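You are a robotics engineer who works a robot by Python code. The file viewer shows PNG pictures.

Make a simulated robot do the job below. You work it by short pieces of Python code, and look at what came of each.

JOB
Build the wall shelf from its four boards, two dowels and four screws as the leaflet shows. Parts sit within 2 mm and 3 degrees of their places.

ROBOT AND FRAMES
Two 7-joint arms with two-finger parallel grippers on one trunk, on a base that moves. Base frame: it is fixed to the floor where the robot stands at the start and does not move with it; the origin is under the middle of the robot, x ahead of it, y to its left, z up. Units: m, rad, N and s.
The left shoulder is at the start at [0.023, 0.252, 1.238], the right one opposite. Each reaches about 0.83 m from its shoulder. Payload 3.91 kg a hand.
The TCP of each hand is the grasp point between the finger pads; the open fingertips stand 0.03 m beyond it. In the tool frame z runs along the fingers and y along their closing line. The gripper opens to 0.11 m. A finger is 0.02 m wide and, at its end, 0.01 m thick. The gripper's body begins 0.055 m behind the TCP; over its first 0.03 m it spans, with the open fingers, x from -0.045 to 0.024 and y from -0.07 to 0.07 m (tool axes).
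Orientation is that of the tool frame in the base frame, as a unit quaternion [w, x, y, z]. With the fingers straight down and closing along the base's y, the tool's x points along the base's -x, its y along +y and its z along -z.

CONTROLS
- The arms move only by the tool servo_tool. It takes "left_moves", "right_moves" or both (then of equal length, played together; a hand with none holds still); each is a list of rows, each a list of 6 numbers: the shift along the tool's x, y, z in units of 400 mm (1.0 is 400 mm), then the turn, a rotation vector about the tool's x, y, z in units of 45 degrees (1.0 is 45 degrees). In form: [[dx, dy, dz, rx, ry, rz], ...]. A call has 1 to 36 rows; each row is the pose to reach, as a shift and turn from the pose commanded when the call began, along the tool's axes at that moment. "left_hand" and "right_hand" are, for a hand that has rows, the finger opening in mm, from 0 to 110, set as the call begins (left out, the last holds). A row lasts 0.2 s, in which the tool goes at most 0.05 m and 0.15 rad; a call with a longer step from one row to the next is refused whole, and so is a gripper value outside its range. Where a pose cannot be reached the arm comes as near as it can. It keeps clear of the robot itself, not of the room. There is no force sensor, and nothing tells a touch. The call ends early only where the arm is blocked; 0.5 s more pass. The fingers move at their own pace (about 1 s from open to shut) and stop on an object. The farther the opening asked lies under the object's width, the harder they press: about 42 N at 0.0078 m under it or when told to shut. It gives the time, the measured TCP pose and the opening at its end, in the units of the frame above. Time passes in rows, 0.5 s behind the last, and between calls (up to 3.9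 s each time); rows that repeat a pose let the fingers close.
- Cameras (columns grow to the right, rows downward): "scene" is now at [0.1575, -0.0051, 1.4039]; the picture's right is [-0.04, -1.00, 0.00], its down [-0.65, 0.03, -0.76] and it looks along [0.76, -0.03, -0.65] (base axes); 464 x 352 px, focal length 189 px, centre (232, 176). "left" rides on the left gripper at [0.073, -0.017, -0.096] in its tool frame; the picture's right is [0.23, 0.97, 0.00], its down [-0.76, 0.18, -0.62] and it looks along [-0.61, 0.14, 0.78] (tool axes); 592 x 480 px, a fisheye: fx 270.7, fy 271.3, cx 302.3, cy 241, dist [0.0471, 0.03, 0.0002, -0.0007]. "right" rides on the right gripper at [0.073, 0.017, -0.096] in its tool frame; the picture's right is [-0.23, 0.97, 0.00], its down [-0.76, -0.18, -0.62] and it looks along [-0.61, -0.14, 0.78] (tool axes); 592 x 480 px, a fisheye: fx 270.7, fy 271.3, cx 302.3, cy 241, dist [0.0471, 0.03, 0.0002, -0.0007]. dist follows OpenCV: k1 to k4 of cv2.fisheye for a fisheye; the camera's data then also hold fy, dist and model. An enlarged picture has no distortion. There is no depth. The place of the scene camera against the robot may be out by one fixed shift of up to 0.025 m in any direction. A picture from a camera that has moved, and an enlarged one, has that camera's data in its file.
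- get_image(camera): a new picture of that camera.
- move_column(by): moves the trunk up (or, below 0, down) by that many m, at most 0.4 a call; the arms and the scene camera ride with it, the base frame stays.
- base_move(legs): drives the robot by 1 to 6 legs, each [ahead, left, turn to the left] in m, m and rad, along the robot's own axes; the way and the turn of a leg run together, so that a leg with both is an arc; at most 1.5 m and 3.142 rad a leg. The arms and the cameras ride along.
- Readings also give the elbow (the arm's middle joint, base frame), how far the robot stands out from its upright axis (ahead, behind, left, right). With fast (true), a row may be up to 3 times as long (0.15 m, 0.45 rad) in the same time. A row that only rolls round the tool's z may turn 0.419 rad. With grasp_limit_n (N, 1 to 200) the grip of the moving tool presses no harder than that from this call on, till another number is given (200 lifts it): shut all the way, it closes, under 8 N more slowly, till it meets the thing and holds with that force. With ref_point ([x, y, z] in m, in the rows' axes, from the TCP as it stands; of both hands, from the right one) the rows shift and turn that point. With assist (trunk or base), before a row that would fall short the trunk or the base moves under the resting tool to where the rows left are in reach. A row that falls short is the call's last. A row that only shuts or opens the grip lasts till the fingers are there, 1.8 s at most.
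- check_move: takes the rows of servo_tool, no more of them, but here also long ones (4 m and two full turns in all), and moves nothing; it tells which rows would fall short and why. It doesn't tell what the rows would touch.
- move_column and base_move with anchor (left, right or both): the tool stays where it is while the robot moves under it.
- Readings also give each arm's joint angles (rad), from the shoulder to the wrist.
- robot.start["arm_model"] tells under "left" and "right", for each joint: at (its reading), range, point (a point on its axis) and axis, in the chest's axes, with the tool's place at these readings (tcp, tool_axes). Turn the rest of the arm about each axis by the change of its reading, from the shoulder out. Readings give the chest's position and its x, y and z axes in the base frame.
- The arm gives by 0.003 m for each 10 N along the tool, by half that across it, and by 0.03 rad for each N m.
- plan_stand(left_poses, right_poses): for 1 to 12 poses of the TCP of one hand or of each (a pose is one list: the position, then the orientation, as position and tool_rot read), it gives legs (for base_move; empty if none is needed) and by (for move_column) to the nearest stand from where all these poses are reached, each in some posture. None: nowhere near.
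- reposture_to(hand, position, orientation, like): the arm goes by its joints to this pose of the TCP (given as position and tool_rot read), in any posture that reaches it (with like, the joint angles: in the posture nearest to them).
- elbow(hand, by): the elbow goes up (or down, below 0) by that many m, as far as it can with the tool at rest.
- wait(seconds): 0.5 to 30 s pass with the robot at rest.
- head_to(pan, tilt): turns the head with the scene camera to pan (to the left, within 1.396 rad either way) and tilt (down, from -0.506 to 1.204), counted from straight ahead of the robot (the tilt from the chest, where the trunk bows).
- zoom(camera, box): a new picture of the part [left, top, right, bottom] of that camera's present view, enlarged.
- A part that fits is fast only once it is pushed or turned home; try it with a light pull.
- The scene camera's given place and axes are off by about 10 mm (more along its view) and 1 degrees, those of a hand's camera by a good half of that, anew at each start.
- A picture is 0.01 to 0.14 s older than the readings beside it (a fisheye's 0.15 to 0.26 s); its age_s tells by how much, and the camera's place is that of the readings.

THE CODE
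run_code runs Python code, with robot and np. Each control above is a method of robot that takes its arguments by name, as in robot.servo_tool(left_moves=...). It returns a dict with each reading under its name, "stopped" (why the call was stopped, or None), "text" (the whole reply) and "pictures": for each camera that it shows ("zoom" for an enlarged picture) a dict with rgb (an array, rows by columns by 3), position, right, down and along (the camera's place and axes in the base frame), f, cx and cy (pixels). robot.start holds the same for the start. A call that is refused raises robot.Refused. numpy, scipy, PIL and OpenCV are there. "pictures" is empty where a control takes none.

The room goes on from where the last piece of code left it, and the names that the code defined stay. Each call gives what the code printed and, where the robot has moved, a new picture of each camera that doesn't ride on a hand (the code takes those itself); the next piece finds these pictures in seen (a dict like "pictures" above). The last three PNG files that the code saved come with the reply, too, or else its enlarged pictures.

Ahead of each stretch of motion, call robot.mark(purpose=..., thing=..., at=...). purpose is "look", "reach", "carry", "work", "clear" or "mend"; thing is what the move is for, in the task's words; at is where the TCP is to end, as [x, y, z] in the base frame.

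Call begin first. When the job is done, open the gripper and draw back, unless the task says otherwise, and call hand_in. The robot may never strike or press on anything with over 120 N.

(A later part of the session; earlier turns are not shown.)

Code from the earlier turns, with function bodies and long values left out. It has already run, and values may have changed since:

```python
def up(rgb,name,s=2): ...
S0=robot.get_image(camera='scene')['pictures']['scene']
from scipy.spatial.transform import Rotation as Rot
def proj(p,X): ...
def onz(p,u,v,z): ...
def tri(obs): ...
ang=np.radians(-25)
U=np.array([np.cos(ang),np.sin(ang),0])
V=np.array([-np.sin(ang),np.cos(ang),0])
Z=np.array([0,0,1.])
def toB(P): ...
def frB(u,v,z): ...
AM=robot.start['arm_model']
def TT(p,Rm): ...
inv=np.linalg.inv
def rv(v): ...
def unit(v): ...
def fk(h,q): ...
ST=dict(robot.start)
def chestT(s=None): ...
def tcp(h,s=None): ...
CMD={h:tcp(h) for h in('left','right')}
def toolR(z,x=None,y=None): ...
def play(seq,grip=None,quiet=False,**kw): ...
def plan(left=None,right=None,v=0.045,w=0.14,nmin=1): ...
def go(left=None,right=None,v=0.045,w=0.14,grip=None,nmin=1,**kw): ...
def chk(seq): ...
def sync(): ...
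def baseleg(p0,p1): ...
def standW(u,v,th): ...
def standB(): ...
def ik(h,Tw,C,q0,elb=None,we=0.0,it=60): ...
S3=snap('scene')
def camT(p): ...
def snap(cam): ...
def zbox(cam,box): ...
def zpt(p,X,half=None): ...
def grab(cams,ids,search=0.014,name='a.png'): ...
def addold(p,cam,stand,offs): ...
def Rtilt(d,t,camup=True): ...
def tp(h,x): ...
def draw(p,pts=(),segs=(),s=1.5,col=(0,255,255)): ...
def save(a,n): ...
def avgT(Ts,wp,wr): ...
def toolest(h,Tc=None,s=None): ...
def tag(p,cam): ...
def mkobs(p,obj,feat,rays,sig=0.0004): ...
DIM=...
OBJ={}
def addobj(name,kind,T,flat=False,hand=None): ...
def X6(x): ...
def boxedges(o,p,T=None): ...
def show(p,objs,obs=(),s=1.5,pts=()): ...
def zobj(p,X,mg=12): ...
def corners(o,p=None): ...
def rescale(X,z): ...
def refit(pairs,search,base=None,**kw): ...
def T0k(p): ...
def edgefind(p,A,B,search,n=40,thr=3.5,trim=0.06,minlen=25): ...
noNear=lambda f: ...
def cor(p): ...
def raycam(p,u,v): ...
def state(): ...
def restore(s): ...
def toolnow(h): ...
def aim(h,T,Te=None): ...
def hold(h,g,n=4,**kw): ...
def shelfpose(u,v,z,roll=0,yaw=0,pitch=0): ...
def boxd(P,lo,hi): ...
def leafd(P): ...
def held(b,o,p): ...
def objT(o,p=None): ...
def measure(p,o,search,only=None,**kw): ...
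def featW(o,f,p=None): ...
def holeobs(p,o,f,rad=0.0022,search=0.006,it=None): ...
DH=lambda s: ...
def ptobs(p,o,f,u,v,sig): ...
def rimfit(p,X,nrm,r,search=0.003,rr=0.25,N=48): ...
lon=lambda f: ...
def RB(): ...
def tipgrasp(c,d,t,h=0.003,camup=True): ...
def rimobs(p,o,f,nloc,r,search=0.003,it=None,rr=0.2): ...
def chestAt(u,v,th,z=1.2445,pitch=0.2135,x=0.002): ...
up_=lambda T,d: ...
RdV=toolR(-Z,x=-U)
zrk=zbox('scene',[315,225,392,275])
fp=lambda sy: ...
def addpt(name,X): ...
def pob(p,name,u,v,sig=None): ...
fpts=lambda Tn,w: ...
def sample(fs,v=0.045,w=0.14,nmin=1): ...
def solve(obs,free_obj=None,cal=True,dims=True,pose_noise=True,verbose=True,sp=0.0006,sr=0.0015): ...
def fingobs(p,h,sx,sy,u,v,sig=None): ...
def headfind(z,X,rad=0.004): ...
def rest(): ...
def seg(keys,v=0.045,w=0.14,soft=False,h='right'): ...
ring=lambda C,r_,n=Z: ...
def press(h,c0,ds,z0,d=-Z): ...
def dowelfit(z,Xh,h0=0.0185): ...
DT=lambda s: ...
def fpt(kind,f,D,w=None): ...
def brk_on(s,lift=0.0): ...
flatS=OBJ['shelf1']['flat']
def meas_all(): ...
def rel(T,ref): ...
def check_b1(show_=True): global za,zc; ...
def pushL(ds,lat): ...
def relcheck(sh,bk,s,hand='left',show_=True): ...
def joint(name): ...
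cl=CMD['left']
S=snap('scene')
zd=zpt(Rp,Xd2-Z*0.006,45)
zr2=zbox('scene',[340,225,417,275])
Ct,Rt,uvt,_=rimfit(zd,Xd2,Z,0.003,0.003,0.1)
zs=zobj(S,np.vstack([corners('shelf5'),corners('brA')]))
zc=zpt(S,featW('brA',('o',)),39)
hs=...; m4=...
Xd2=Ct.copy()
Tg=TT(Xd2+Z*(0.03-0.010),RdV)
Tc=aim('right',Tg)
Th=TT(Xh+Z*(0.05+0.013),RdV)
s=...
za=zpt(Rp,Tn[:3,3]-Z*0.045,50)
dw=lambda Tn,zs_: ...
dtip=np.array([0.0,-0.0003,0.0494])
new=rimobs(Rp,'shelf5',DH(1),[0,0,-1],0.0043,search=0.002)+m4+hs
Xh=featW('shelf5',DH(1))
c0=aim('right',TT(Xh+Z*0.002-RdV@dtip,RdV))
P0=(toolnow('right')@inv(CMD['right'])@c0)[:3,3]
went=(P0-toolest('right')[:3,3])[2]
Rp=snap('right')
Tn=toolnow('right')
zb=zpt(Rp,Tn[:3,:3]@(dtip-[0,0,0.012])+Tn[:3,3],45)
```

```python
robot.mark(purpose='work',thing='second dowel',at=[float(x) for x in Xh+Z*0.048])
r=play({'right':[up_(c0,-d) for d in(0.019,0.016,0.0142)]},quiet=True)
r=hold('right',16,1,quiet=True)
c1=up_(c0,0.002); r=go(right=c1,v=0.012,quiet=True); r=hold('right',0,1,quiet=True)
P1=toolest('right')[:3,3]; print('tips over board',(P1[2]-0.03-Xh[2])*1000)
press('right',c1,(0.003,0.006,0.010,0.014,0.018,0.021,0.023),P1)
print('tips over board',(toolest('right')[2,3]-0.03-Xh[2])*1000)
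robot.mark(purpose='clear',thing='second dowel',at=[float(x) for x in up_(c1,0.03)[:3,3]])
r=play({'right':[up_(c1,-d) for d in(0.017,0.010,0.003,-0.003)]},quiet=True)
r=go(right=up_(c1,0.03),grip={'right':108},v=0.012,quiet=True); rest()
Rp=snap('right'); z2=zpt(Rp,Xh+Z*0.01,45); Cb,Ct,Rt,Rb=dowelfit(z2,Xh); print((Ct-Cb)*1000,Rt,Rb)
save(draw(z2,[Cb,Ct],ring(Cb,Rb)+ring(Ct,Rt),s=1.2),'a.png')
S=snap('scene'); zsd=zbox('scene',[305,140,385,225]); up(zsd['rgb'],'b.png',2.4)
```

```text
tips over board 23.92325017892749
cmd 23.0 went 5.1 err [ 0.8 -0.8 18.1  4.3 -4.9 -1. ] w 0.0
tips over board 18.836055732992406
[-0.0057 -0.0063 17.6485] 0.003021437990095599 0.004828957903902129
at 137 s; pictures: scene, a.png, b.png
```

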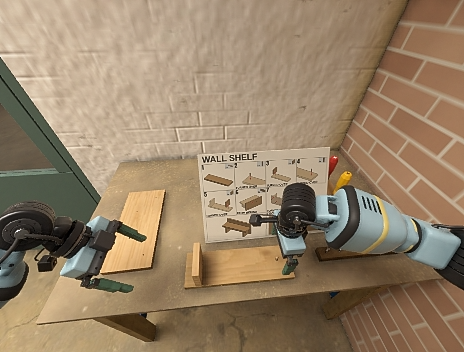

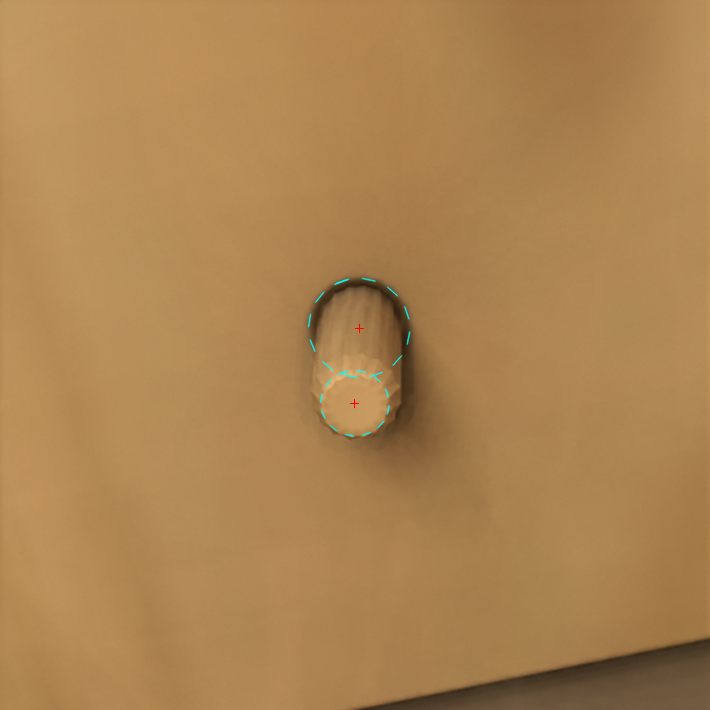

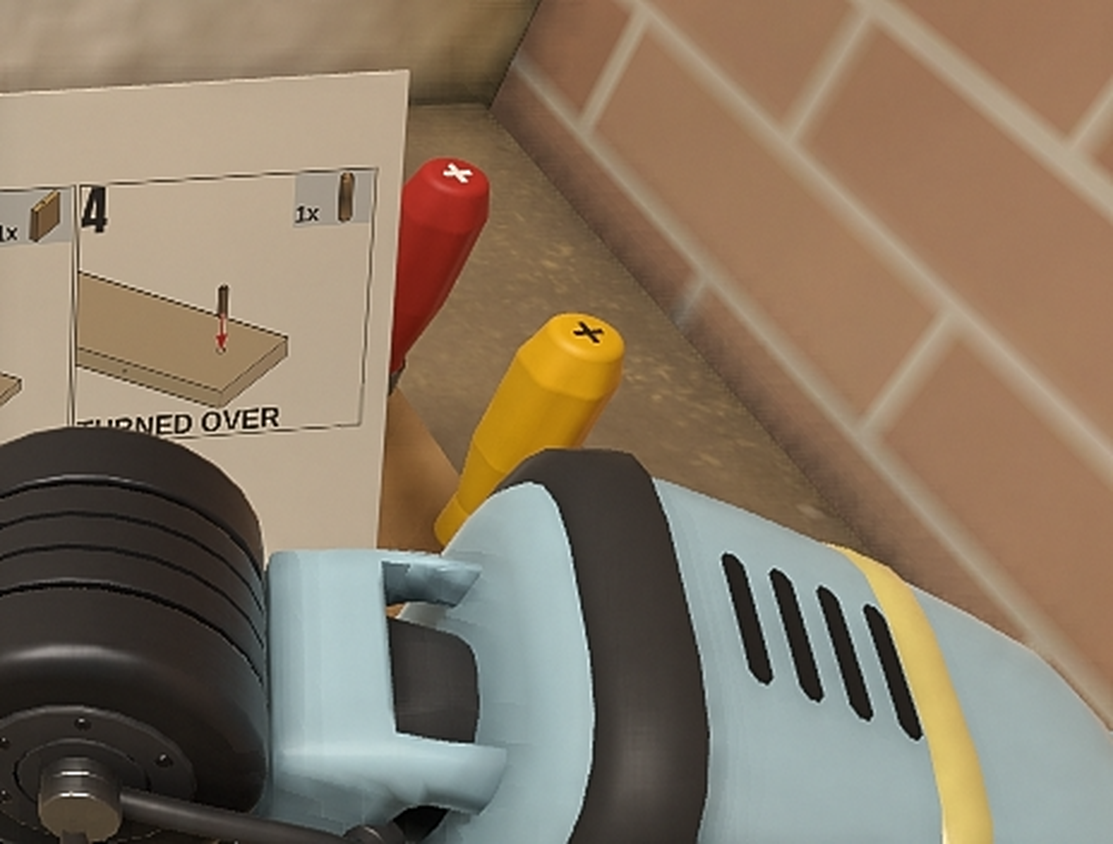

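```python
def oldscene(p,hd): return cor(dict(p,cam='scene',T0=camT(p),st={'robot x, y, heading':[0,0,hd]},key=None))
S0c=oldscene({k:v for k,v in S0.items() if k not in('f0',)},0.001); S0z=oldscene(dict(S0,f=1279.7,cx=1.8,cy=528.0),0.001)
X1,e=tri([(S0z,491/2,40/2),(zsd,409/2.4,70/2.4)]); print('leaflet top right',toB(X1),e)
X2,e=tri([(S0z,634/2,179/2),(zsd,589/2.4,332/2.4)]); print('yellow top',toB(X2),e)
print('red top (same z)',toB(onz(zsd,457/2.4,173/2.4,X2[2])), 'if U same',[toB(onz(zsd,457/2.4,173/2.4,z)) for z in(0.97,1.0)])
zl=zbox('scene',[185,145,265,205]); 
P2=np.array([onz(S0c,*proj(S0,np.array(p+[0.83])),0.817) for p in([1.2408,-0.036],[1.1651,-0.0778],[1.2768,-0.105])]); print(toB(P2),np.linalg.norm(P2[0]-P2[1]),np.linalg.norm(P2[2]-P2[0]))
S3c=oldscene(S3,-0.178); print(toB(np.array([onz(S3c,u/2.5,v/2.5,0.817) for u,v in[(666,367),(689,382),(697,357)]])))
print('leaflet bottom right',toB(onz(cor(zrk),165/3,205/3,0.8)))
up(S3['rgb'][130:170,255:335].copy(),'a.png',12)
```

```text
leaflet top right [0.8537 0.3249 1.0631] [0.001, 0.001]
yellow top [0.9142 0.27   0.9941] [0.0011, 0.0011]
red top (same z) [0.9135 0.3573 0.9941] if U same [array([0.9379, 0.3868, 0.97  ]), array([0.9076, 0.3501, 1.    ])]
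[[0.8508 0.5502 0.817 ]
 [0.7993 0.4779 0.817 ]
 [0.9152 0.502  0.817 ]] 0.08875089697439469 0.0804584370720354
[[0.835  0.5445 0.817 ]
 [0.8045 0.4681 0.817 ]
 [0.9264 0.5032 0.817 ]]
leaflet bottom right [0.858  0.1761 0.8   ]
at 137 s; pictures: a.png
```

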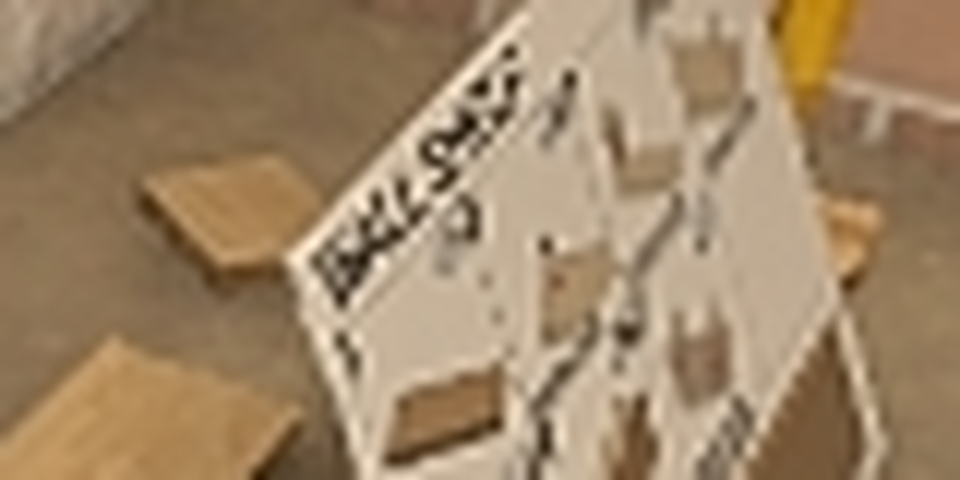

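```python
def obst(Pb):
    # Pb in bench coords -> distance to leaflet, drivers, block, walls
    a=np.array([0.176,0.80]);b=np.array([0.325,1.063]); q=Pb[:,1:]; t=np.clip((q-a)@(b-a)/((b-a)@(b-a)),0,1); d2=np.linalg.norm(q-(a+t[:,None]*(b-a)),axis=1)
    du=np.maximum(0,np.maximum(0.435-Pb[:,0],Pb[:,0]-0.858)); leaf=np.hypot(du,d2)-0.004
    rib=boxd(Pb,[0.5,0.22,0.79],[0.80,0.35,0.88])
    drv=np.minimum(*[np.hypot(np.hypot(Pb[:,0]-0.914,Pb[:,1]-v),np.maximum(0,Pb[:,2]-0.982))-0.016 for v in(0.27,0.357)])
    blk=boxd(Pb,[0.885,0.222,0.79],[0.945,0.405,0.885])
    return np.stack([np.minimum(leaf,rib),drv,blk,1.18-Pb[:,0],0.66-Pb[:,1]],1)
def spheres(h,T,pw,w=0.11):
    sh,el,wr=pw[1],pw[3],pw[5]; P=[];Rr=[]
    for t,r_ in zip(np.linspace(0,1,6),(.075,.065,.06,.06,.062,.068)): P.append(sh+(el-sh)*t); Rr.append(r_)
    for t,r_ in((.2,.05),(.35,.05),(.5,.062),(.62,.069),(.75,.069),(.88,.05),(1,.056)): P.append(el+(wr-el)*t); Rr.append(r_)
    sg=1 if h=='right' else -1
    for x,r_ in[((0,0,-.135),.05),((0,0,-.11),.046),((-.025,0,-.08),.03),((.075,sg*.017,-.096),.026)]+[((0,y,-.078),.032) for y in(-.048,-.02,.02,.048)]+[((0,s*(w/2+.007),z),.014) for s in(-1,1) for z in(-.045,-.02,0,.02)]:
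        P.append(T[:3,:3]@np.array(x)+T[:3,3]); Rr.append(r_)
    return np.array(P),np.array(Rr)
def clear(h,T,pw,w=0.11):
    P,Rr=spheres(h,T,pw,w); return (obst(toB(P))-Rr[:,None]).min(0)
c2=(P2[1]+P2[2])/2; p2=unit(P2[0]-P2[1]); d2=np.cross(p2,Z); print(toB(c2),p2@U,p2@V,d2@U,d2@V)
addobj('br2','brk',TT(c2-Z*0.0085,np.stack([p2,-d2,Z],1)),flat=True)
rg=np.array(AM['right']['range']); res=[]
for th in(130,150,170):
  for u in(0.62,0.70,0.78):
    C=chestAt(u,-0.26,th)
    for cam in(1,-1):
      for tl in(-10,0,10):
        Rr=rv(p2*np.radians(tl))@toolR(-Z,x=cam*d2); T=TT(c2*[1,1,0]+Z*0.803-Rr[:,2]*0.03,Rr)
        for el in((1.05,0.2,1.15),(1.0,0.25,1.3),(0.85,0.3,1.4)):
            q,e,pw=ik('right',T,C,[1.0,1.3,-1.1,1.2,-1.7,1.2,-0.8+cam*(-1.0)],elb=frB(*el),it=45)
            if e<1e-3: res.append((clear('right',T,pw).min(),np.minimum(q-rg[:,0],rg[:,1]-q).min(),th,u,cam,tl,q.round(2),toB(pw[3]).round(2),clear('right',T,pw).round(3)))
res.sort(key=lambda r:-min(r[0],0.045)-0.01*min(r[1],0.5))
for r_ in res[:22]: print('%.3f %.2f'%r_[:2],*r_[2:])
```

```text
[0.8572 0.4899 0.817 ] 0.5795253861705493 0.814954186923336 0.814954186923336 -0.5795253861705492
0.051 0.85 170 0.78 -1 -10 [ 0.31  1.72 -1.42  1.18 -0.62  0.73 -0.58] [0.86 0.32 1.26] [0.051 0.081 0.06  0.254 0.075]
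0.047 0.43 170 0.7 -1 -10 [ 0.96  1.75 -2.14  1.12 -0.54  0.72 -0.79] [0.82 0.31 1.26] [0.047 0.084 0.06  0.274 0.075]
0.042 0.79 170 0.78 -1 0 [ 0.4   1.78 -1.59  1.3  -0.34  0.5  -0.83] [0.87 0.32 1.28] [0.042 0.063 0.045 0.244 0.087]
0.043 0.35 170 0.78 -1 -10 [ 1.41  1.77 -2.21  1.18 -1.04  0.88 -0.4 ] [0.91 0.31 1.24] [0.043 0.07  0.06  0.207 0.075]
0.036 0.33 170 0.7 -1 0 [ 1.02  1.83 -2.23  1.22 -0.31  0.55 -1.02] [0.84 0.31 1.27] [0.036 0.063 0.045 0.259 0.087]
0.031 0.98 150 0.78 -1 0 [ 1.14  1.45 -1.58  1.18 -1.37  0.95 -0.23] [1.   0.28 1.2 ] [0.031 0.034 0.045 0.111 0.087]
0.032 0.30 170 0.78 -1 0 [ 1.54  1.91 -2.26  1.3  -1.13  0.73 -0.4 ] [0.95 0.29 1.24] [0.032 0.047 0.045 0.164 0.087]
0.034 0.00 150 0.78 -1 -10 [ 1.81  1.22 -2.57  1.01 -0.99  0.97 -0.35] [0.93 0.3  1.22] [0.034 0.059 0.06  0.183 0.075]
0.033 0.00 150 0.78 -1 0 [ 1.92  1.38 -2.57  1.18 -1.12  0.81 -0.3 ] [0.98 0.29 1.23] [0.033 0.042 0.045 0.135 0.087]
0.028 0.75 150 0.78 -1 -10 [ 1.36  1.32 -1.82  1.01 -1.33  1.13 -0.27] [0.96 0.29 1.19] [0.028 0.044 0.06  0.152 0.075]
0.027 0.70 170 0.78 -1 10 [ 0.64  1.82 -1.86  1.38  0.04  0.35 -1.24] [0.89 0.31 1.29] [0.033 0.044 0.027 0.222 0.1  ]
0.027 0.29 170 0.78 -1 10 [ 1.5   1.98 -2.28  1.38 -0.99  0.51 -0.53] [0.97 0.28 1.25] [0.032 0.031 0.027 0.144 0.1  ]
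0.024 0.88 150 0.7 -1 10 [-0.11  1.68 -0.7   1.27 -0.8   0.53 -0.67] [0.95 0.27 1.25] [0.024 0.029 0.027 0.162 0.1  ]
0.024 0.93 150 0.7 -1 10 [ 0.61  1.64 -1.32  1.27 -0.98  0.59 -0.58] [0.97 0.26 1.24] [0.024 0.025 0.027 0.146 0.1  ]
0.023 0.89 150 0.7 -1 10 [ 1.02  1.64 -1.68  1.27 -1.04  0.61 -0.55] [0.97 0.26 1.23] [0.023 0.023 0.027 0.141 0.1  ]
0.023 0.93 150 0.78 -1 0 [ 0.42  1.39 -0.67  1.18 -1.56  1.08 -0.22] [1.02 0.27 1.17] [0.029 0.023 0.045 0.096 0.087]
0.024 0.38 150 0.7 -1 -10 [ 1.57  1.43 -2.18  1.03 -1.18  1.02 -0.42] [0.91 0.28 1.21] [0.024 0.055 0.06  0.198 0.075]
0.021 1.01 150 0.7 -1 0 [ 0.79  1.56 -1.36  1.17 -1.22  0.86 -0.43] [0.95 0.27 1.22] [0.021 0.038 0.045 0.159 0.087]
0.021 1.01 150 0.7 -1 0 [ 0.69  1.56 -1.25  1.17 -1.22  0.86 -0.43] [0.95 0.27 1.22] [0.021 0.038 0.045 0.159 0.087]
0.021 1.01 150 0.7 -1 0 [ 0.58  1.56 -1.14  1.17 -1.22  0.86 -0.42] [0.95 0.27 1.22] [0.021 0.037 0.045 0.158 0.087]
0.021 0.99 150 0.78 -1 10 [ 1.06  1.54 -1.57  1.3  -1.31  0.7  -0.26] [1.03 0.27 1.21] [0.039 0.021 0.027 0.085 0.1  ]
0.021 1.03 150 0.78 -1 10 [ 0.81  1.54 -1.31  1.3  -1.32  0.71 -0.25] [1.03 0.27 1.21] [0.039 0.021 0.027 0.084 0.1  ]
at 137 s; pictures: none, as the robot has not moved
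```

```python
def simclear(h,Ts,C,q0,every=3,w=0.11):
    q=q0; mn=np.ones(5)
    for i,T in enumerate(Ts):
        q,e,pw=ik(h,T,C,q); c=clear(h,T,pw,w); mn=np.minimum(mn,c)
        if i%every==0 or i==len(Ts)-1: print(i,'e%.4f'%e,q.round(2),'elb',toB(pw[3]).round(2),c.round(3))
    print('min',mn.round(3)); return q
def RBs(u,v,th): p=standW(u,v,th); return TT([p[0],p[1],0],rv(Z*p[2]))
def dirB(a): return U*np.cos(np.radians(a))+V*np.sin(np.radians(a))
T1=RB()@TT([0.42,-0.30,1.145],toolR(-Z,x=[-0.3,1,0]))
s1=plan(right=[up_(CMD['right'],0.06),T1])['right']; q=simclear('right',s1,chestT(),ST['right_joint angles'],4)
ST2=(0.78,-0.255,170); Tl=inv(RB())@T1; Cl=inv(RB())@chestT()
print('base'); 
for f in np.linspace(0,1,7):
    B_=RBs(0.489+f*(ST2[0]-0.489),-0.292+f*(ST2[1]+0.292),90+f*80); _,pw,_=fk('right',q); pw=pw@(B_@Cl)[:3,:3].T+(B_@Cl)[:3,3]; print(toB(pw[3]).round(2),clear('right',B_@Tl,pw).round(3))
B2=RBs(*ST2); C2=B2@Cl; R2=toolR(-Z,x=-d2)
Tg2=TT(c2*[1,1,0]+Z*0.833,R2); Th2=up_(Tg2,0.31)
mid=TT(frB(0.68,0.38,1.15),Rot.from_matrix([(B2@Tl)[:3,:3],R2]).mean([.4,.6]).as_matrix())
s2=seg([B2@Tl,mid,up_(Tg2,Z*0.28+V*0.0),up_(Tg2,0.16),up_(Tg2,0.07)],soft=True); q2=simclear('right',s2+[Tg2],C2,q,2)
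```

```text
0 e0.0000 [ 1.14  0.71 -1.22  2.02 -2.05  1.68 -0.37] elb [ 0.93 -0.05  1.08] [0.05  0.216 0.224 0.179 0.49 ]
4 e0.0000 [ 1.36  0.81 -1.04  2.09 -1.73  1.89 -0.53] elb [ 0.96 -0.04  1.15] [0.107 0.218 0.234 0.15  0.477]
8 e0.0000 [ 1.52  0.95 -0.94  1.95 -1.57  2.01 -0.9 ] elb [ 1.   -0.06  1.2 ] [0.131 0.187 0.251 0.117 0.455]
10 e0.0000 [ 1.54  0.96 -0.95  1.94 -1.56  2.01 -0.92] elb [ 1.   -0.06  1.2 ] [0.133 0.188 0.254 0.115 0.455]
min [0.05  0.187 0.224 0.115 0.455]
base
[ 1.   -0.06  1.2 ] [0.132 0.188 0.254 0.115 0.454]
[0.98 0.06 1.2 ] [0.083 0.216 0.268 0.134 0.394]
[0.94 0.16 1.2 ] [0.061 0.167 0.259 0.177 0.363]
[0.87 0.23 1.2 ] [0.062 0.146 0.252 0.238 0.353]
[0.8  0.28 1.2 ] [0.077 0.167 0.263 0.29  0.314]
[0.72 0.3  1.2 ] [0.073 0.213 0.292 0.295 0.295]
[0.64 0.29 1.2 ] [0.075 0.256 0.323 0.303 0.307]
0 e0.0000 [ 1.53  1.   -0.94  1.96 -1.55  2.   -0.88] elb [0.65 0.29 1.21] [0.075 0.251 0.32  0.303 0.3  ]
2 e0.0000 [ 1.49  1.18 -0.89  2.03 -1.49  1.98 -0.72] elb [0.71 0.31 1.21] [0.08  0.225 0.306 0.303 0.277]
4 e0.0000 [ 1.45  1.38 -0.86  2.06 -1.44  1.93 -0.59] elb [0.77 0.33 1.23] [0.09  0.204 0.296 0.303 0.264]
6 e0.0000 [ 1.41  1.59 -0.86  2.06 -1.4   1.87 -0.5 ] elb [0.84 0.33 1.25] [0.058 0.199 0.302 0.276 0.265]
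8 e0.0000 [ 1.39  1.79 -0.9   2.02 -1.37  1.79 -0.43] elb [0.89 0.31 1.28] [0.066 0.212 0.319 0.217 0.277]
10 e0.0000 [ 1.39  1.97 -0.99  1.96 -1.35  1.71 -0.38] elb [0.95 0.29 1.3 ] [0.059 0.227 0.32  0.167 0.226]
12 e0.0000 [ 1.4   2.13 -1.1   1.88 -1.34  1.64 -0.35] elb [0.99 0.26 1.31] [0.049 0.221 0.286 0.125 0.179]
14 e0.0000 [ 1.42  2.24 -1.18  1.72 -1.34  1.63 -0.38] elb [1.01 0.24 1.32] [0.076 0.18  0.258 0.097 0.134]
16 e0.0000 [ 1.44  2.28 -1.31  1.55 -1.35  1.57 -0.33] elb [1.03 0.23 1.31] [0.099 0.147 0.222 0.086 0.095]
18 e0.0000 [ 1.52  2.25 -1.56  1.55 -1.4   1.38 -0.27] elb [1.03 0.24 1.29] [0.098 0.101 0.145 0.085 0.085]
20 e0.0000 [ 1.61  2.19 -1.83  1.52 -1.44  1.18 -0.26] elb [1.02 0.25 1.26] [0.087 0.089 0.076 0.096 0.087]
22 e0.0000 [ 1.67  2.13 -1.99  1.46 -1.44  1.06 -0.27] elb [1.   0.26 1.25] [0.06  0.078 0.059 0.108 0.087]
24 e0.0000 [ 1.68  2.12 -2.02  1.45 -1.43  1.05 -0.28] elb [1.   0.26 1.24] [0.056 0.078 0.058 0.11  0.087]
25 e0.0000 [ 1.82  2.02 -2.32  1.32 -1.37  0.87 -0.32] elb [0.98 0.28 1.22] [0.028 0.038 0.045 0.137 0.087]
min [0.028 0.038 0.045 0.084 0.085]
at 137 s; pictures: none, as the robot has not moved
```

```python
import inspect,types
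names=[k for k,v in globals().items() if isinstance(v,types.FunctionType)]
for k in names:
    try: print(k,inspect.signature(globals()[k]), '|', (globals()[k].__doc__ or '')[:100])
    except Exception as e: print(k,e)
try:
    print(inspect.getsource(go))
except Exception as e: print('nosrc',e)
print(OBJ.keys()); print(DIM)
p=snap('scene'); save(p['rgb'],'s.png') if False else None
```

```text
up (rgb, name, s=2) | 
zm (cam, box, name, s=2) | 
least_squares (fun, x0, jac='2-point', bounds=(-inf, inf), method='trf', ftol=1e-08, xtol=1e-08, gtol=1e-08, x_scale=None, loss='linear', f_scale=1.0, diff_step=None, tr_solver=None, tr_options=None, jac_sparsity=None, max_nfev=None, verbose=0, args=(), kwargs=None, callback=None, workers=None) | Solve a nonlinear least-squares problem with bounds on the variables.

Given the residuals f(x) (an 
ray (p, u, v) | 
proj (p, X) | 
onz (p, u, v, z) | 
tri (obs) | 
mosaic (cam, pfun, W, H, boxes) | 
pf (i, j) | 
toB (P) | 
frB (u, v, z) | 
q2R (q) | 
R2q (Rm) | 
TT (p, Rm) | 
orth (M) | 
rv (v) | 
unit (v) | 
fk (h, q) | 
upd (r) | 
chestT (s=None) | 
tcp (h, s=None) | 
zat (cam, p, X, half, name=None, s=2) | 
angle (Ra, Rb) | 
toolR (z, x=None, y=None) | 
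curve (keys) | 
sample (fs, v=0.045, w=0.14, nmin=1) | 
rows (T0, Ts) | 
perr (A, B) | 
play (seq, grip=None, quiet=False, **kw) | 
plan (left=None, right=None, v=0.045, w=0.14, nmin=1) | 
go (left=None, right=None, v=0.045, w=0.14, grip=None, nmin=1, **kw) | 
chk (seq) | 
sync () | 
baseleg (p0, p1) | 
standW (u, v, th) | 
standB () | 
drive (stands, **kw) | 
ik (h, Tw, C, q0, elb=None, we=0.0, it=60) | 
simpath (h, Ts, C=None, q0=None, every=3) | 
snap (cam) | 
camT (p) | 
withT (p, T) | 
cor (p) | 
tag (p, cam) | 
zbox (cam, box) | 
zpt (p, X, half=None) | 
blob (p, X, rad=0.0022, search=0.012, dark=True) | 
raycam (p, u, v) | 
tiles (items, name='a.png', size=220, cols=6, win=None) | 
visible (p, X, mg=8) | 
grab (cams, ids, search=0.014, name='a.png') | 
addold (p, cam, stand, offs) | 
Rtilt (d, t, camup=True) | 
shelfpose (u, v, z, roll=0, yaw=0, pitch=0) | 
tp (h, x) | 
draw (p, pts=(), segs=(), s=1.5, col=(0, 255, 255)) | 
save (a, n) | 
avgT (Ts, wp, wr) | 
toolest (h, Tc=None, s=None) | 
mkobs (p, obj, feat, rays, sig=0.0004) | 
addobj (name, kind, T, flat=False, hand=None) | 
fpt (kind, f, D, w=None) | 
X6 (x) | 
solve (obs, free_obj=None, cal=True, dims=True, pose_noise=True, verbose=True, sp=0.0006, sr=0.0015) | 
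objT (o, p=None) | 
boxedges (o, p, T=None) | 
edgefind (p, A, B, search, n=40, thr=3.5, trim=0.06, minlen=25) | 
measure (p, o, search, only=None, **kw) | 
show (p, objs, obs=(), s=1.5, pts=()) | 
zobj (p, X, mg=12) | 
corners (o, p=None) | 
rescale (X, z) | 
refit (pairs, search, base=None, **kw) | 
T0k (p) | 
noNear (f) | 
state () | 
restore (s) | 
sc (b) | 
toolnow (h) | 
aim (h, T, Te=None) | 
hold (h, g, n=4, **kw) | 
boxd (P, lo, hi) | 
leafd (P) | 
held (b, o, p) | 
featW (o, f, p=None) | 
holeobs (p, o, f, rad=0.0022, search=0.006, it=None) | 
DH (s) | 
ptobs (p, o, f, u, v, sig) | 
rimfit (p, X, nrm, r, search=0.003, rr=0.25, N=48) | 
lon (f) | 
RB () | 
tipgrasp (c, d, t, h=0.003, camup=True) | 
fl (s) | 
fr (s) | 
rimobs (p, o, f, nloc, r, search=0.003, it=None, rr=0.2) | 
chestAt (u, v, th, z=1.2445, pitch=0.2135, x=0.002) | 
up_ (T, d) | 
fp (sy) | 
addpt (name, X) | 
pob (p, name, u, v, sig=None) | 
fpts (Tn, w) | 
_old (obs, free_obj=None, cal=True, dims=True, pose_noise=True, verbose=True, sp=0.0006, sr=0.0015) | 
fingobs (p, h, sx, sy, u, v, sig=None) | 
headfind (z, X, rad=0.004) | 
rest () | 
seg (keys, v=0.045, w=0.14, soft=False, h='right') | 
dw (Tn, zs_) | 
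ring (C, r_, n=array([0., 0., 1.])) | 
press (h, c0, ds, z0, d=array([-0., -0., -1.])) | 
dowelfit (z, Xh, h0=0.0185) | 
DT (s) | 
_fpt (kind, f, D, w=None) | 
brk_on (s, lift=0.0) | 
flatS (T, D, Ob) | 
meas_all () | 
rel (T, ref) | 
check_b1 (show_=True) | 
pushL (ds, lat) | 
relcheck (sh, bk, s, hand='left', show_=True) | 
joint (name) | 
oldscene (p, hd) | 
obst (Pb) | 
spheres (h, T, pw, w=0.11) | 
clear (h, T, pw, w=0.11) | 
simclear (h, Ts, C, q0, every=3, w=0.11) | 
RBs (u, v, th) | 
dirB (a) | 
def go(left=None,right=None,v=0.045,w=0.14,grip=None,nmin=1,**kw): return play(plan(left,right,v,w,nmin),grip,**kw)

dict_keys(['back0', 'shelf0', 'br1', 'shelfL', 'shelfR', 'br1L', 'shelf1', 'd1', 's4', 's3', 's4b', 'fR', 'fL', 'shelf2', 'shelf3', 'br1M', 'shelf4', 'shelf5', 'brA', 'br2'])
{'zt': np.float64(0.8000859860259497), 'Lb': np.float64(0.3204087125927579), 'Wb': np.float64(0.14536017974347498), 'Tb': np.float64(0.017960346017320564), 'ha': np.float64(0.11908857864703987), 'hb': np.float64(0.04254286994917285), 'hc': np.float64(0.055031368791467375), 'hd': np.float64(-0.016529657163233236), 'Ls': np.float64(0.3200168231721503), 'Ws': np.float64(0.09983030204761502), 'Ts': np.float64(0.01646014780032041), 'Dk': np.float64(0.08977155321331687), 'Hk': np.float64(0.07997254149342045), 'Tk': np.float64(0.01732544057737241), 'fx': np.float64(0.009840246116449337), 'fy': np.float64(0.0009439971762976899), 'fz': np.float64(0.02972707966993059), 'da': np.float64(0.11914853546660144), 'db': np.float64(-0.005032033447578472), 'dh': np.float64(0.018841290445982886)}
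at 137 s; pictures: none, as the robot has not moved
```

```python
S=snap('scene'); up(S['rgb'],'s.png',2.5)
z=zobj(S,[frB(0.435,0.176,0.8),frB(0.858,0.176,0.8),frB(0.435,0.325,1.063),frB(0.858,0.325,1.063)],4); up(z['rgb'],'l.png',2.5)
Rp=snap('right'); up(Rp['rgb'],'r.png',1.5)
```

```text
at 137 s; pictures: s.png, l.png, r.png
```

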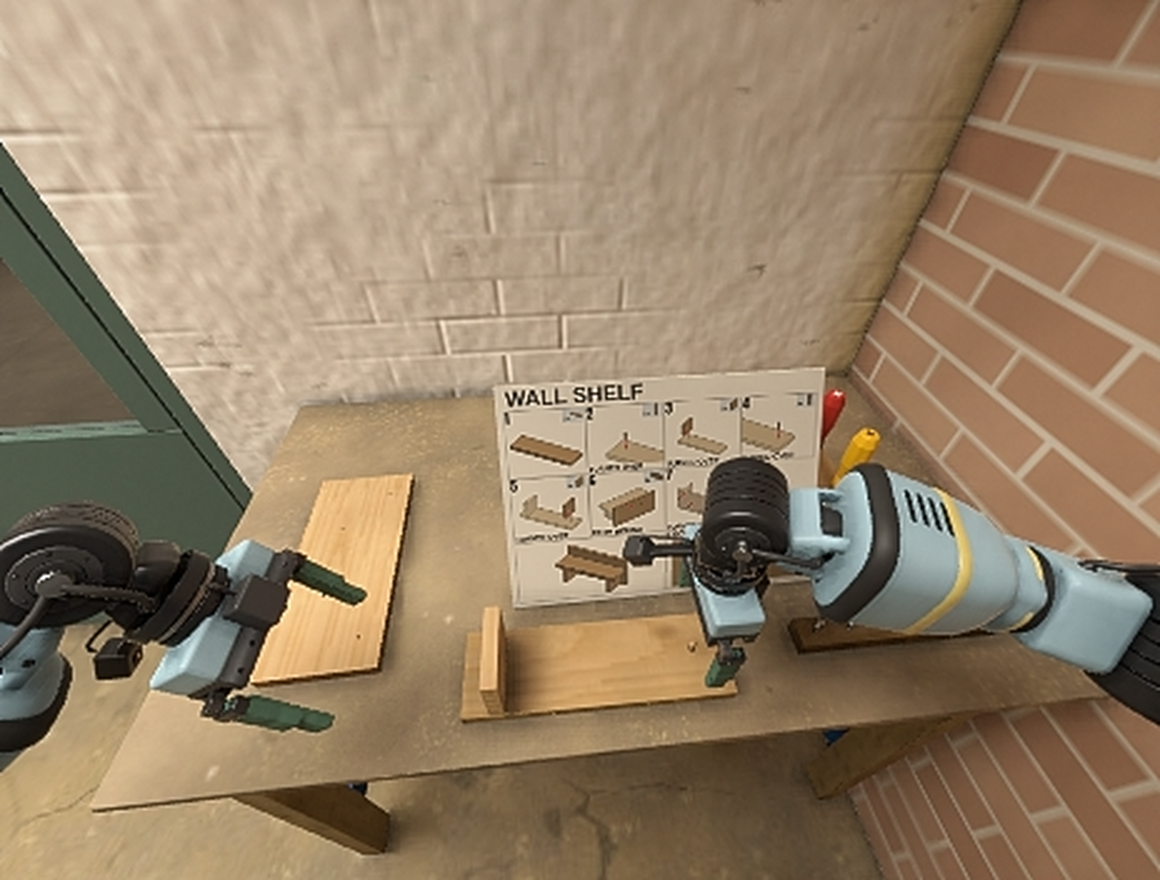

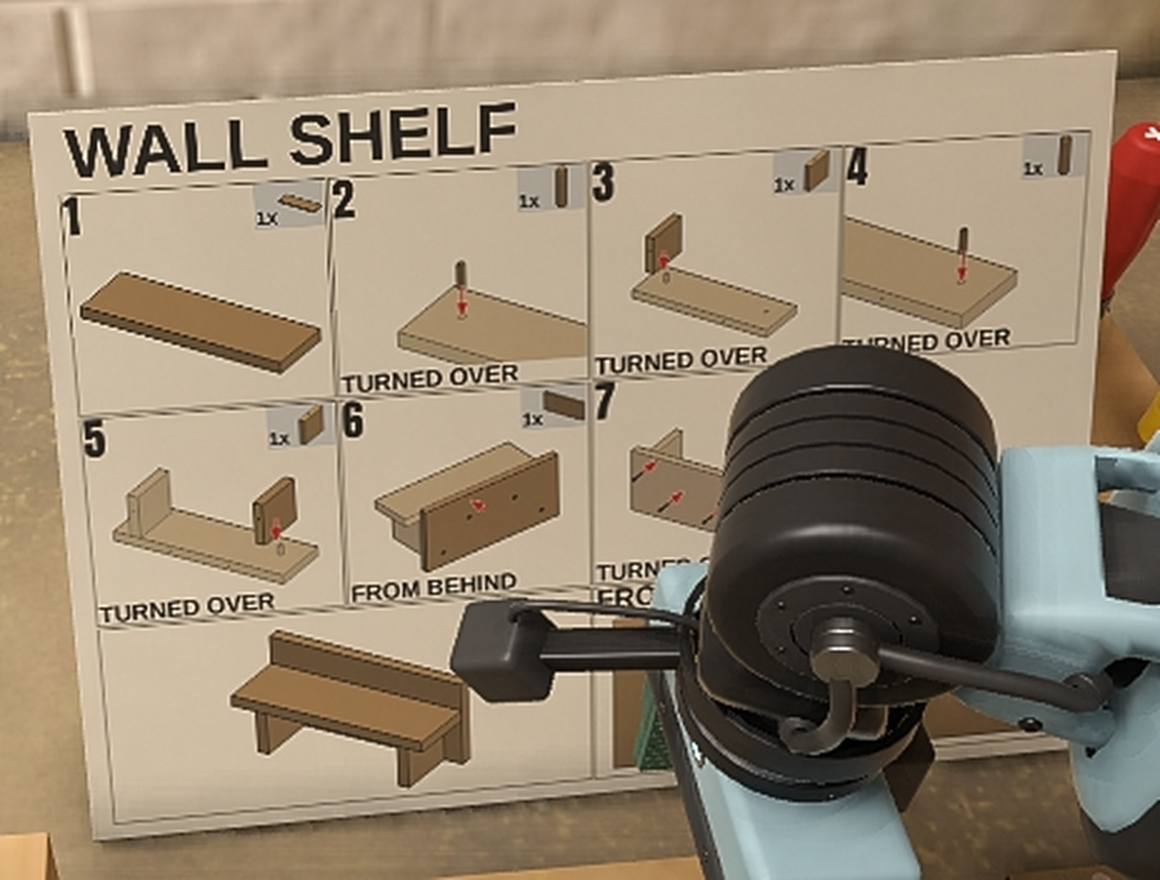

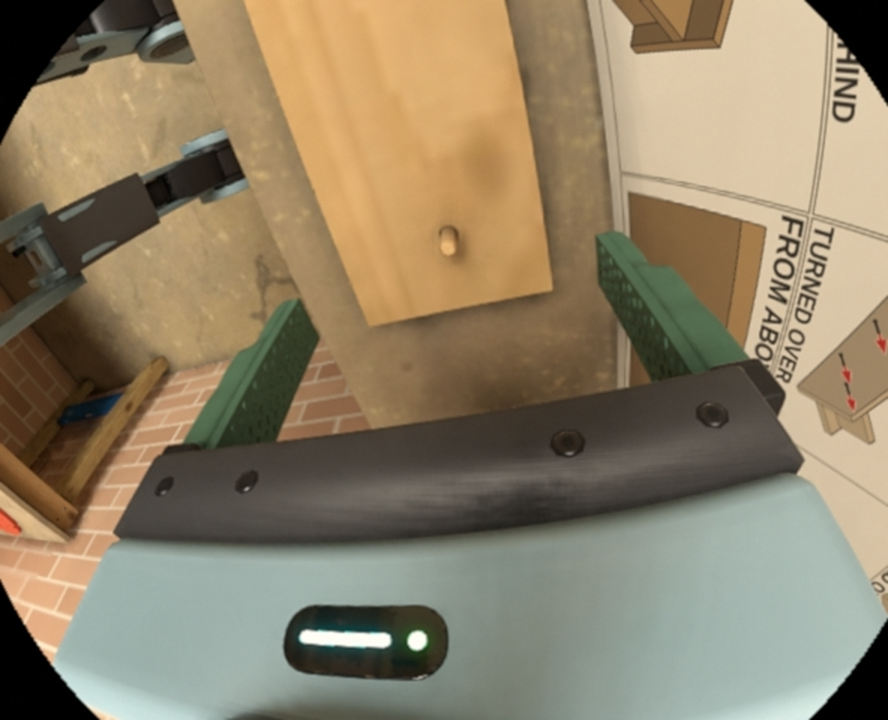

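```python
print(ST['text'])
print(toB(T1[:3,3]),T1[:3,:3].round(2),ST2,toB(mid[:3,3]),toB(Tg2[:3,3]),R2.round(2))
print((inv(RB())@CMD['left']).round(3))
print((inv(RB())@T1).round(3))
print(toB(OBJ['br2']['T'][:3,3]),c2,p2,d2)
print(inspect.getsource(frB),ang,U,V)
```

```text
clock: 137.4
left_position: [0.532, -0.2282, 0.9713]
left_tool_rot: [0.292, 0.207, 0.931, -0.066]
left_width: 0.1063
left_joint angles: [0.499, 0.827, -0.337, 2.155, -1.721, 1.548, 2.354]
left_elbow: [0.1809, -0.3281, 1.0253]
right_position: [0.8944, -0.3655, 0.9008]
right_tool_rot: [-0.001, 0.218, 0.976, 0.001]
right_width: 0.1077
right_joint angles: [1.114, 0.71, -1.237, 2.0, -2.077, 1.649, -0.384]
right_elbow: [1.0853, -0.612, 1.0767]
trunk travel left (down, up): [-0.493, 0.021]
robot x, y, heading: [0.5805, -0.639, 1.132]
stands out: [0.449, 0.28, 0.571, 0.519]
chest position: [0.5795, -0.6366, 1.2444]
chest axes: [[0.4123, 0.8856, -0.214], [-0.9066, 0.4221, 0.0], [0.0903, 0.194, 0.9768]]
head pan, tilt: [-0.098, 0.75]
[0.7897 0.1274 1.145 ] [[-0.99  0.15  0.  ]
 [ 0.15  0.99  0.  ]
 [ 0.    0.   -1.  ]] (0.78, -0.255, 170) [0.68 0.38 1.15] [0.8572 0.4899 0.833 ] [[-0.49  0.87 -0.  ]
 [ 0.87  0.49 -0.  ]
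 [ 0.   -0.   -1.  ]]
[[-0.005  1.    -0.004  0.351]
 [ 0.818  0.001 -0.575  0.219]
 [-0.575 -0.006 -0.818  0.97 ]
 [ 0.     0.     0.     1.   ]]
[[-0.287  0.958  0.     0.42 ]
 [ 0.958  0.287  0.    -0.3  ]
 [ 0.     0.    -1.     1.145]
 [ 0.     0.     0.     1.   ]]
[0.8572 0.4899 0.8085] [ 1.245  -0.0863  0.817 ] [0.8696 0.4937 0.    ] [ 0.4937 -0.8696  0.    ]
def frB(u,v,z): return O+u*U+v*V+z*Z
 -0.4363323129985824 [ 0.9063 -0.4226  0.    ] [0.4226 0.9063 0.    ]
at 137 s; pictures: none, as the robot has not moved
```

```python
def simdrive(h,Tw,q,s0,s1,n=9,w=0.11):
    Tr=inv(RBs(*s0))@Tw; Cr=inv(RB())@chestT(); b0=standW(*s0); leg=baseleg(b0,standW(*s1))
    for t in np.linspace(0,1,n):
        f=leg[2]*t; k=1 if abs(f)<1e-6 else np.sin(f/2)/(f/2); d=rv(Z*(b0[2]+f/2))@np.array([leg[0],leg[1],0])*t*k
        B_=TT(np.r_[b0[:2],0]+d,rv(Z*(b0[2]+f))); q2,e,pw=ik(h,B_@Tr,B_@Cr,q)
        print('%.2f'%t,toB(B_[:3,3])[:2].round(3),'tcp',toB((B_@Tr)[:3,3]).round(2),'elb',toB(pw[3]).round(2),clear(h,B_@Tr,pw,w).round(3))
for tl in (0,15,25):
    Rt=T1[:3,:3]
    fw=RB()[:3,0]; ax=np.cross(-Z,fw)
    Tt=TT(T1[:3,3],rv(unit(ax)*np.radians(tl))@Rt)
    sq=plan(right=[up_(CMD['right'],0.06),Tt]); print('tilt',tl); q1=simclear('right',sq['right'],chestT(),ST['right_joint angles'],every=4)
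    simdrive('right',Tt,q1,tuple(standB()),ST2,n=6)
```

```text
tilt 0
0 e0.0000 [ 1.14  0.71 -1.22  2.02 -2.05  1.68 -0.37] elb [ 0.93 -0.05  1.08] [0.05  0.216 0.224 0.179 0.49 ]
4 e0.0000 [ 1.36  0.81 -1.04  2.09 -1.73  1.89 -0.53] elb [ 0.96 -0.04  1.15] [0.107 0.218 0.234 0.15  0.477]
8 e0.0000 [ 1.52  0.95 -0.94  1.95 -1.57  2.01 -0.9 ] elb [ 1.   -0.06  1.2 ] [0.131 0.187 0.251 0.117 0.455]
10 e0.0000 [ 1.54  0.96 -0.95  1.94 -1.56  2.01 -0.92] elb [ 1.   -0.06  1.2 ] [0.133 0.188 0.254 0.115 0.455]
min [0.05  0.187 0.224 0.115 0.455]
0.00 [ 0.489 -0.292] tcp [0.79 0.13 1.14] elb [ 1.   -0.06  1.2 ] [0.133 0.188 0.254 0.115 0.455]
0.20 [ 0.546 -0.319] tcp [0.72 0.17 1.14] elb [0.97 0.04 1.2 ] [0.104 0.235 0.28  0.141 0.42 ]
0.40 [ 0.609 -0.328] tcp [0.64 0.19 1.14] elb [0.92 0.14 1.2 ] [0.097 0.176 0.263 0.195 0.409]
0.60 [ 0.672 -0.32 ] tcp [0.56 0.18 1.14] elb [0.84 0.21 1.2 ] [0.109 0.158 0.255 0.272 0.38 ]
0.80 [ 0.731 -0.295] tcp [0.48 0.16 1.14] elb [0.74 0.26 1.2 ] [0.083 0.196 0.281 0.284 0.329]
1.00 [ 0.78  -0.255] tcp [0.42 0.11 1.14] elb [0.64 0.29 1.2 ] [0.075 0.256 0.323 0.303 0.307]
tilt 15
0 e0.0000 [ 1.14  0.71 -1.22  2.02 -2.05  1.68 -0.37] elb [ 0.93 -0.05  1.08] [0.05  0.216 0.224 0.179 0.49 ]
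4 e0.0000 [ 1.35  0.84 -1.05  2.17 -1.83  1.85 -0.51] elb [ 0.97 -0.05  1.15] [0.109 0.219 0.238 0.142 0.48 ]
8 e0.0000 [ 1.47  1.05 -0.91  2.14 -1.73  1.85 -0.88] elb [ 1.02 -0.09  1.2 ] [0.136 0.196 0.264 0.097 0.457]
10 e0.0000 [ 1.48  1.05 -0.9   2.13 -1.72  1.85 -0.9 ] elb [ 1.02 -0.09  1.2 ] [0.138 0.198 0.266 0.096 0.456]
min [0.05  0.194 0.224 0.096 0.456]
0.00 [ 0.489 -0.292] tcp [0.79 0.13 1.14] elb [ 1.02 -0.09  1.2 ] [0.138 0.198 0.266 0.096 0.456]
0.20 [ 0.546 -0.319] tcp [0.72 0.17 1.14] elb [1.   0.02 1.2 ] [0.111 0.225 0.266 0.115 0.423]
0.40 [ 0.609 -0.328] tcp [0.64 0.19 1.14] elb [0.95 0.12 1.2 ] [0.105 0.182 0.264 0.163 0.416]
0.60 [ 0.672 -0.32 ] tcp [0.56 0.18 1.14] elb [0.87 0.21 1.2 ] [0.11  0.148 0.249 0.238 0.384]
0.80 [ 0.731 -0.295] tcp [0.48 0.16 1.14] elb [0.78 0.27 1.2 ] [0.078 0.174 0.266 0.284 0.324]
1.00 [ 0.78  -0.255] tcp [0.42 0.11 1.14] elb [0.67 0.3  1.2 ] [0.069 0.238 0.312 0.303 0.292]
tilt 25
0 e0.0000 [ 1.14  0.71 -1.22  2.02 -2.05  1.68 -0.37] elb [ 0.93 -0.05  1.08] [0.05  0.216 0.224 0.179 0.49 ]
4 e0.0000 [ 1.35  0.86 -1.06  2.23 -1.91  1.82 -0.48] elb [ 0.97 -0.05  1.15] [0.111 0.22  0.241 0.138 0.479]
8 e0.0000 [ 1.44  1.12 -0.91  2.25 -1.85  1.72 -0.85] elb [ 1.03 -0.11  1.2 ] [0.142 0.204 0.254 0.084 0.457]
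10 e0.0000 [ 1.45  1.13 -0.9   2.25 -1.84  1.72 -0.87] elb [ 1.03 -0.11  1.2 ] [0.144 0.206 0.255 0.083 0.456]
min [0.05  0.2   0.224 0.083 0.456]
0.00 [ 0.489 -0.292] tcp [0.79 0.13 1.14] elb [ 1.03 -0.11  1.2 ] [0.144 0.206 0.255 0.083 0.456]
0.20 [ 0.546 -0.319] tcp [0.72 0.17 1.14] elb [1.02 0.01 1.2 ] [0.118 0.218 0.258 0.096 0.423]
0.40 [ 0.609 -0.328] tcp [0.64 0.19 1.14] elb [0.97 0.11 1.2 ] [0.112 0.193 0.269 0.141 0.416]
0.60 [ 0.672 -0.32 ] tcp [0.56 0.18 1.14] elb [0.9 0.2 1.2] [0.118 0.147 0.251 0.214 0.388]
0.80 [ 0.731 -0.295] tcp [0.48 0.16 1.14] elb [0.8  0.27 1.2 ] [0.078 0.163 0.26  0.284 0.321]
1.00 [ 0.78  -0.255] tcp [0.42 0.11 1.14] elb [0.69 0.31 1.2 ] [0.069 0.226 0.303 0.303 0.283]
at 137 s; pictures: none, as the robot has not moved
```

```python
Tt=TT(T1[:3,3],rv(unit(ax)*np.radians(12))@T1[:3,:3])
sq=plan(right=[up_(CMD['right'],0.06),Tt]); chk(sq)
robot.mark(purpose='reach',thing='second bracket',at=[float(x) for x in Tt[:3,3]])
r=play(sq)
print(ST['chest position'])
if not r['stopped']:
    q=ST['right_joint angles']; simdrive('right',tcp('right'),q,tuple(standB()),ST2,n=6)
```

```text
every row is in reach
right B [0.7886 0.1264 1.1439] err [-1.4 -0.5 -1.1 -3.2  1.1 -1.6] w 0.1077 elb [ 1.016 -0.089  1.211] q [1.534, 1.056, -0.976, 2.094, -1.669, 1.845, -0.897]
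[0.5785, -0.6349, 1.246]
0.00 [ 0.489 -0.292] tcp [0.79 0.13 1.14] elb [ 1.01 -0.09  1.21] [0.137 0.196 0.264 0.097 0.457]
0.20 [ 0.546 -0.319] tcp [0.72 0.17 1.14] elb [1.   0.02 1.21] [0.109 0.227 0.269 0.117 0.425]
0.40 [ 0.609 -0.328] tcp [0.64 0.19 1.14] elb [0.95 0.13 1.21] [0.103 0.19  0.273 0.166 0.417]
0.60 [ 0.672 -0.32 ] tcp [0.56 0.18 1.14] elb [0.87 0.21 1.21] [0.118 0.158 0.26  0.241 0.383]
0.80 [ 0.731 -0.295] tcp [0.49 0.16 1.14] elb [0.78 0.27 1.21] [0.088 0.185 0.277 0.286 0.324]
1.00 [ 0.78  -0.255] tcp [0.42 0.11 1.14] elb [0.67 0.3  1.21] [0.08  0.246 0.32  0.305 0.293]
at 140 s; pictures: scene
```

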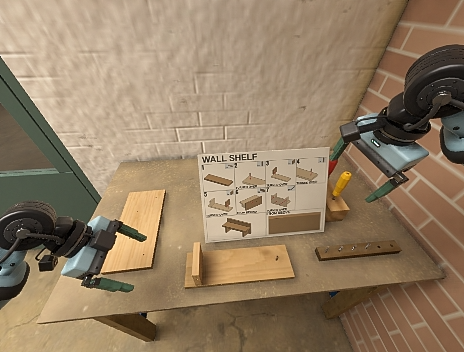

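```python
S=snap('scene'); S_before=S
z=zbox('scene',[200,184,272,244]); up(z['rgb'],'a.png',2.5)
z=zbox('scene',[258,178,330,238]); up(z['rgb'],'b.png',2.5)
z=zbox('scene',[180,215,300,305]); up(z['rgb'],'c.png',2.5)
```

```text
at 140 s; pictures: a.png, b.png, c.png
```

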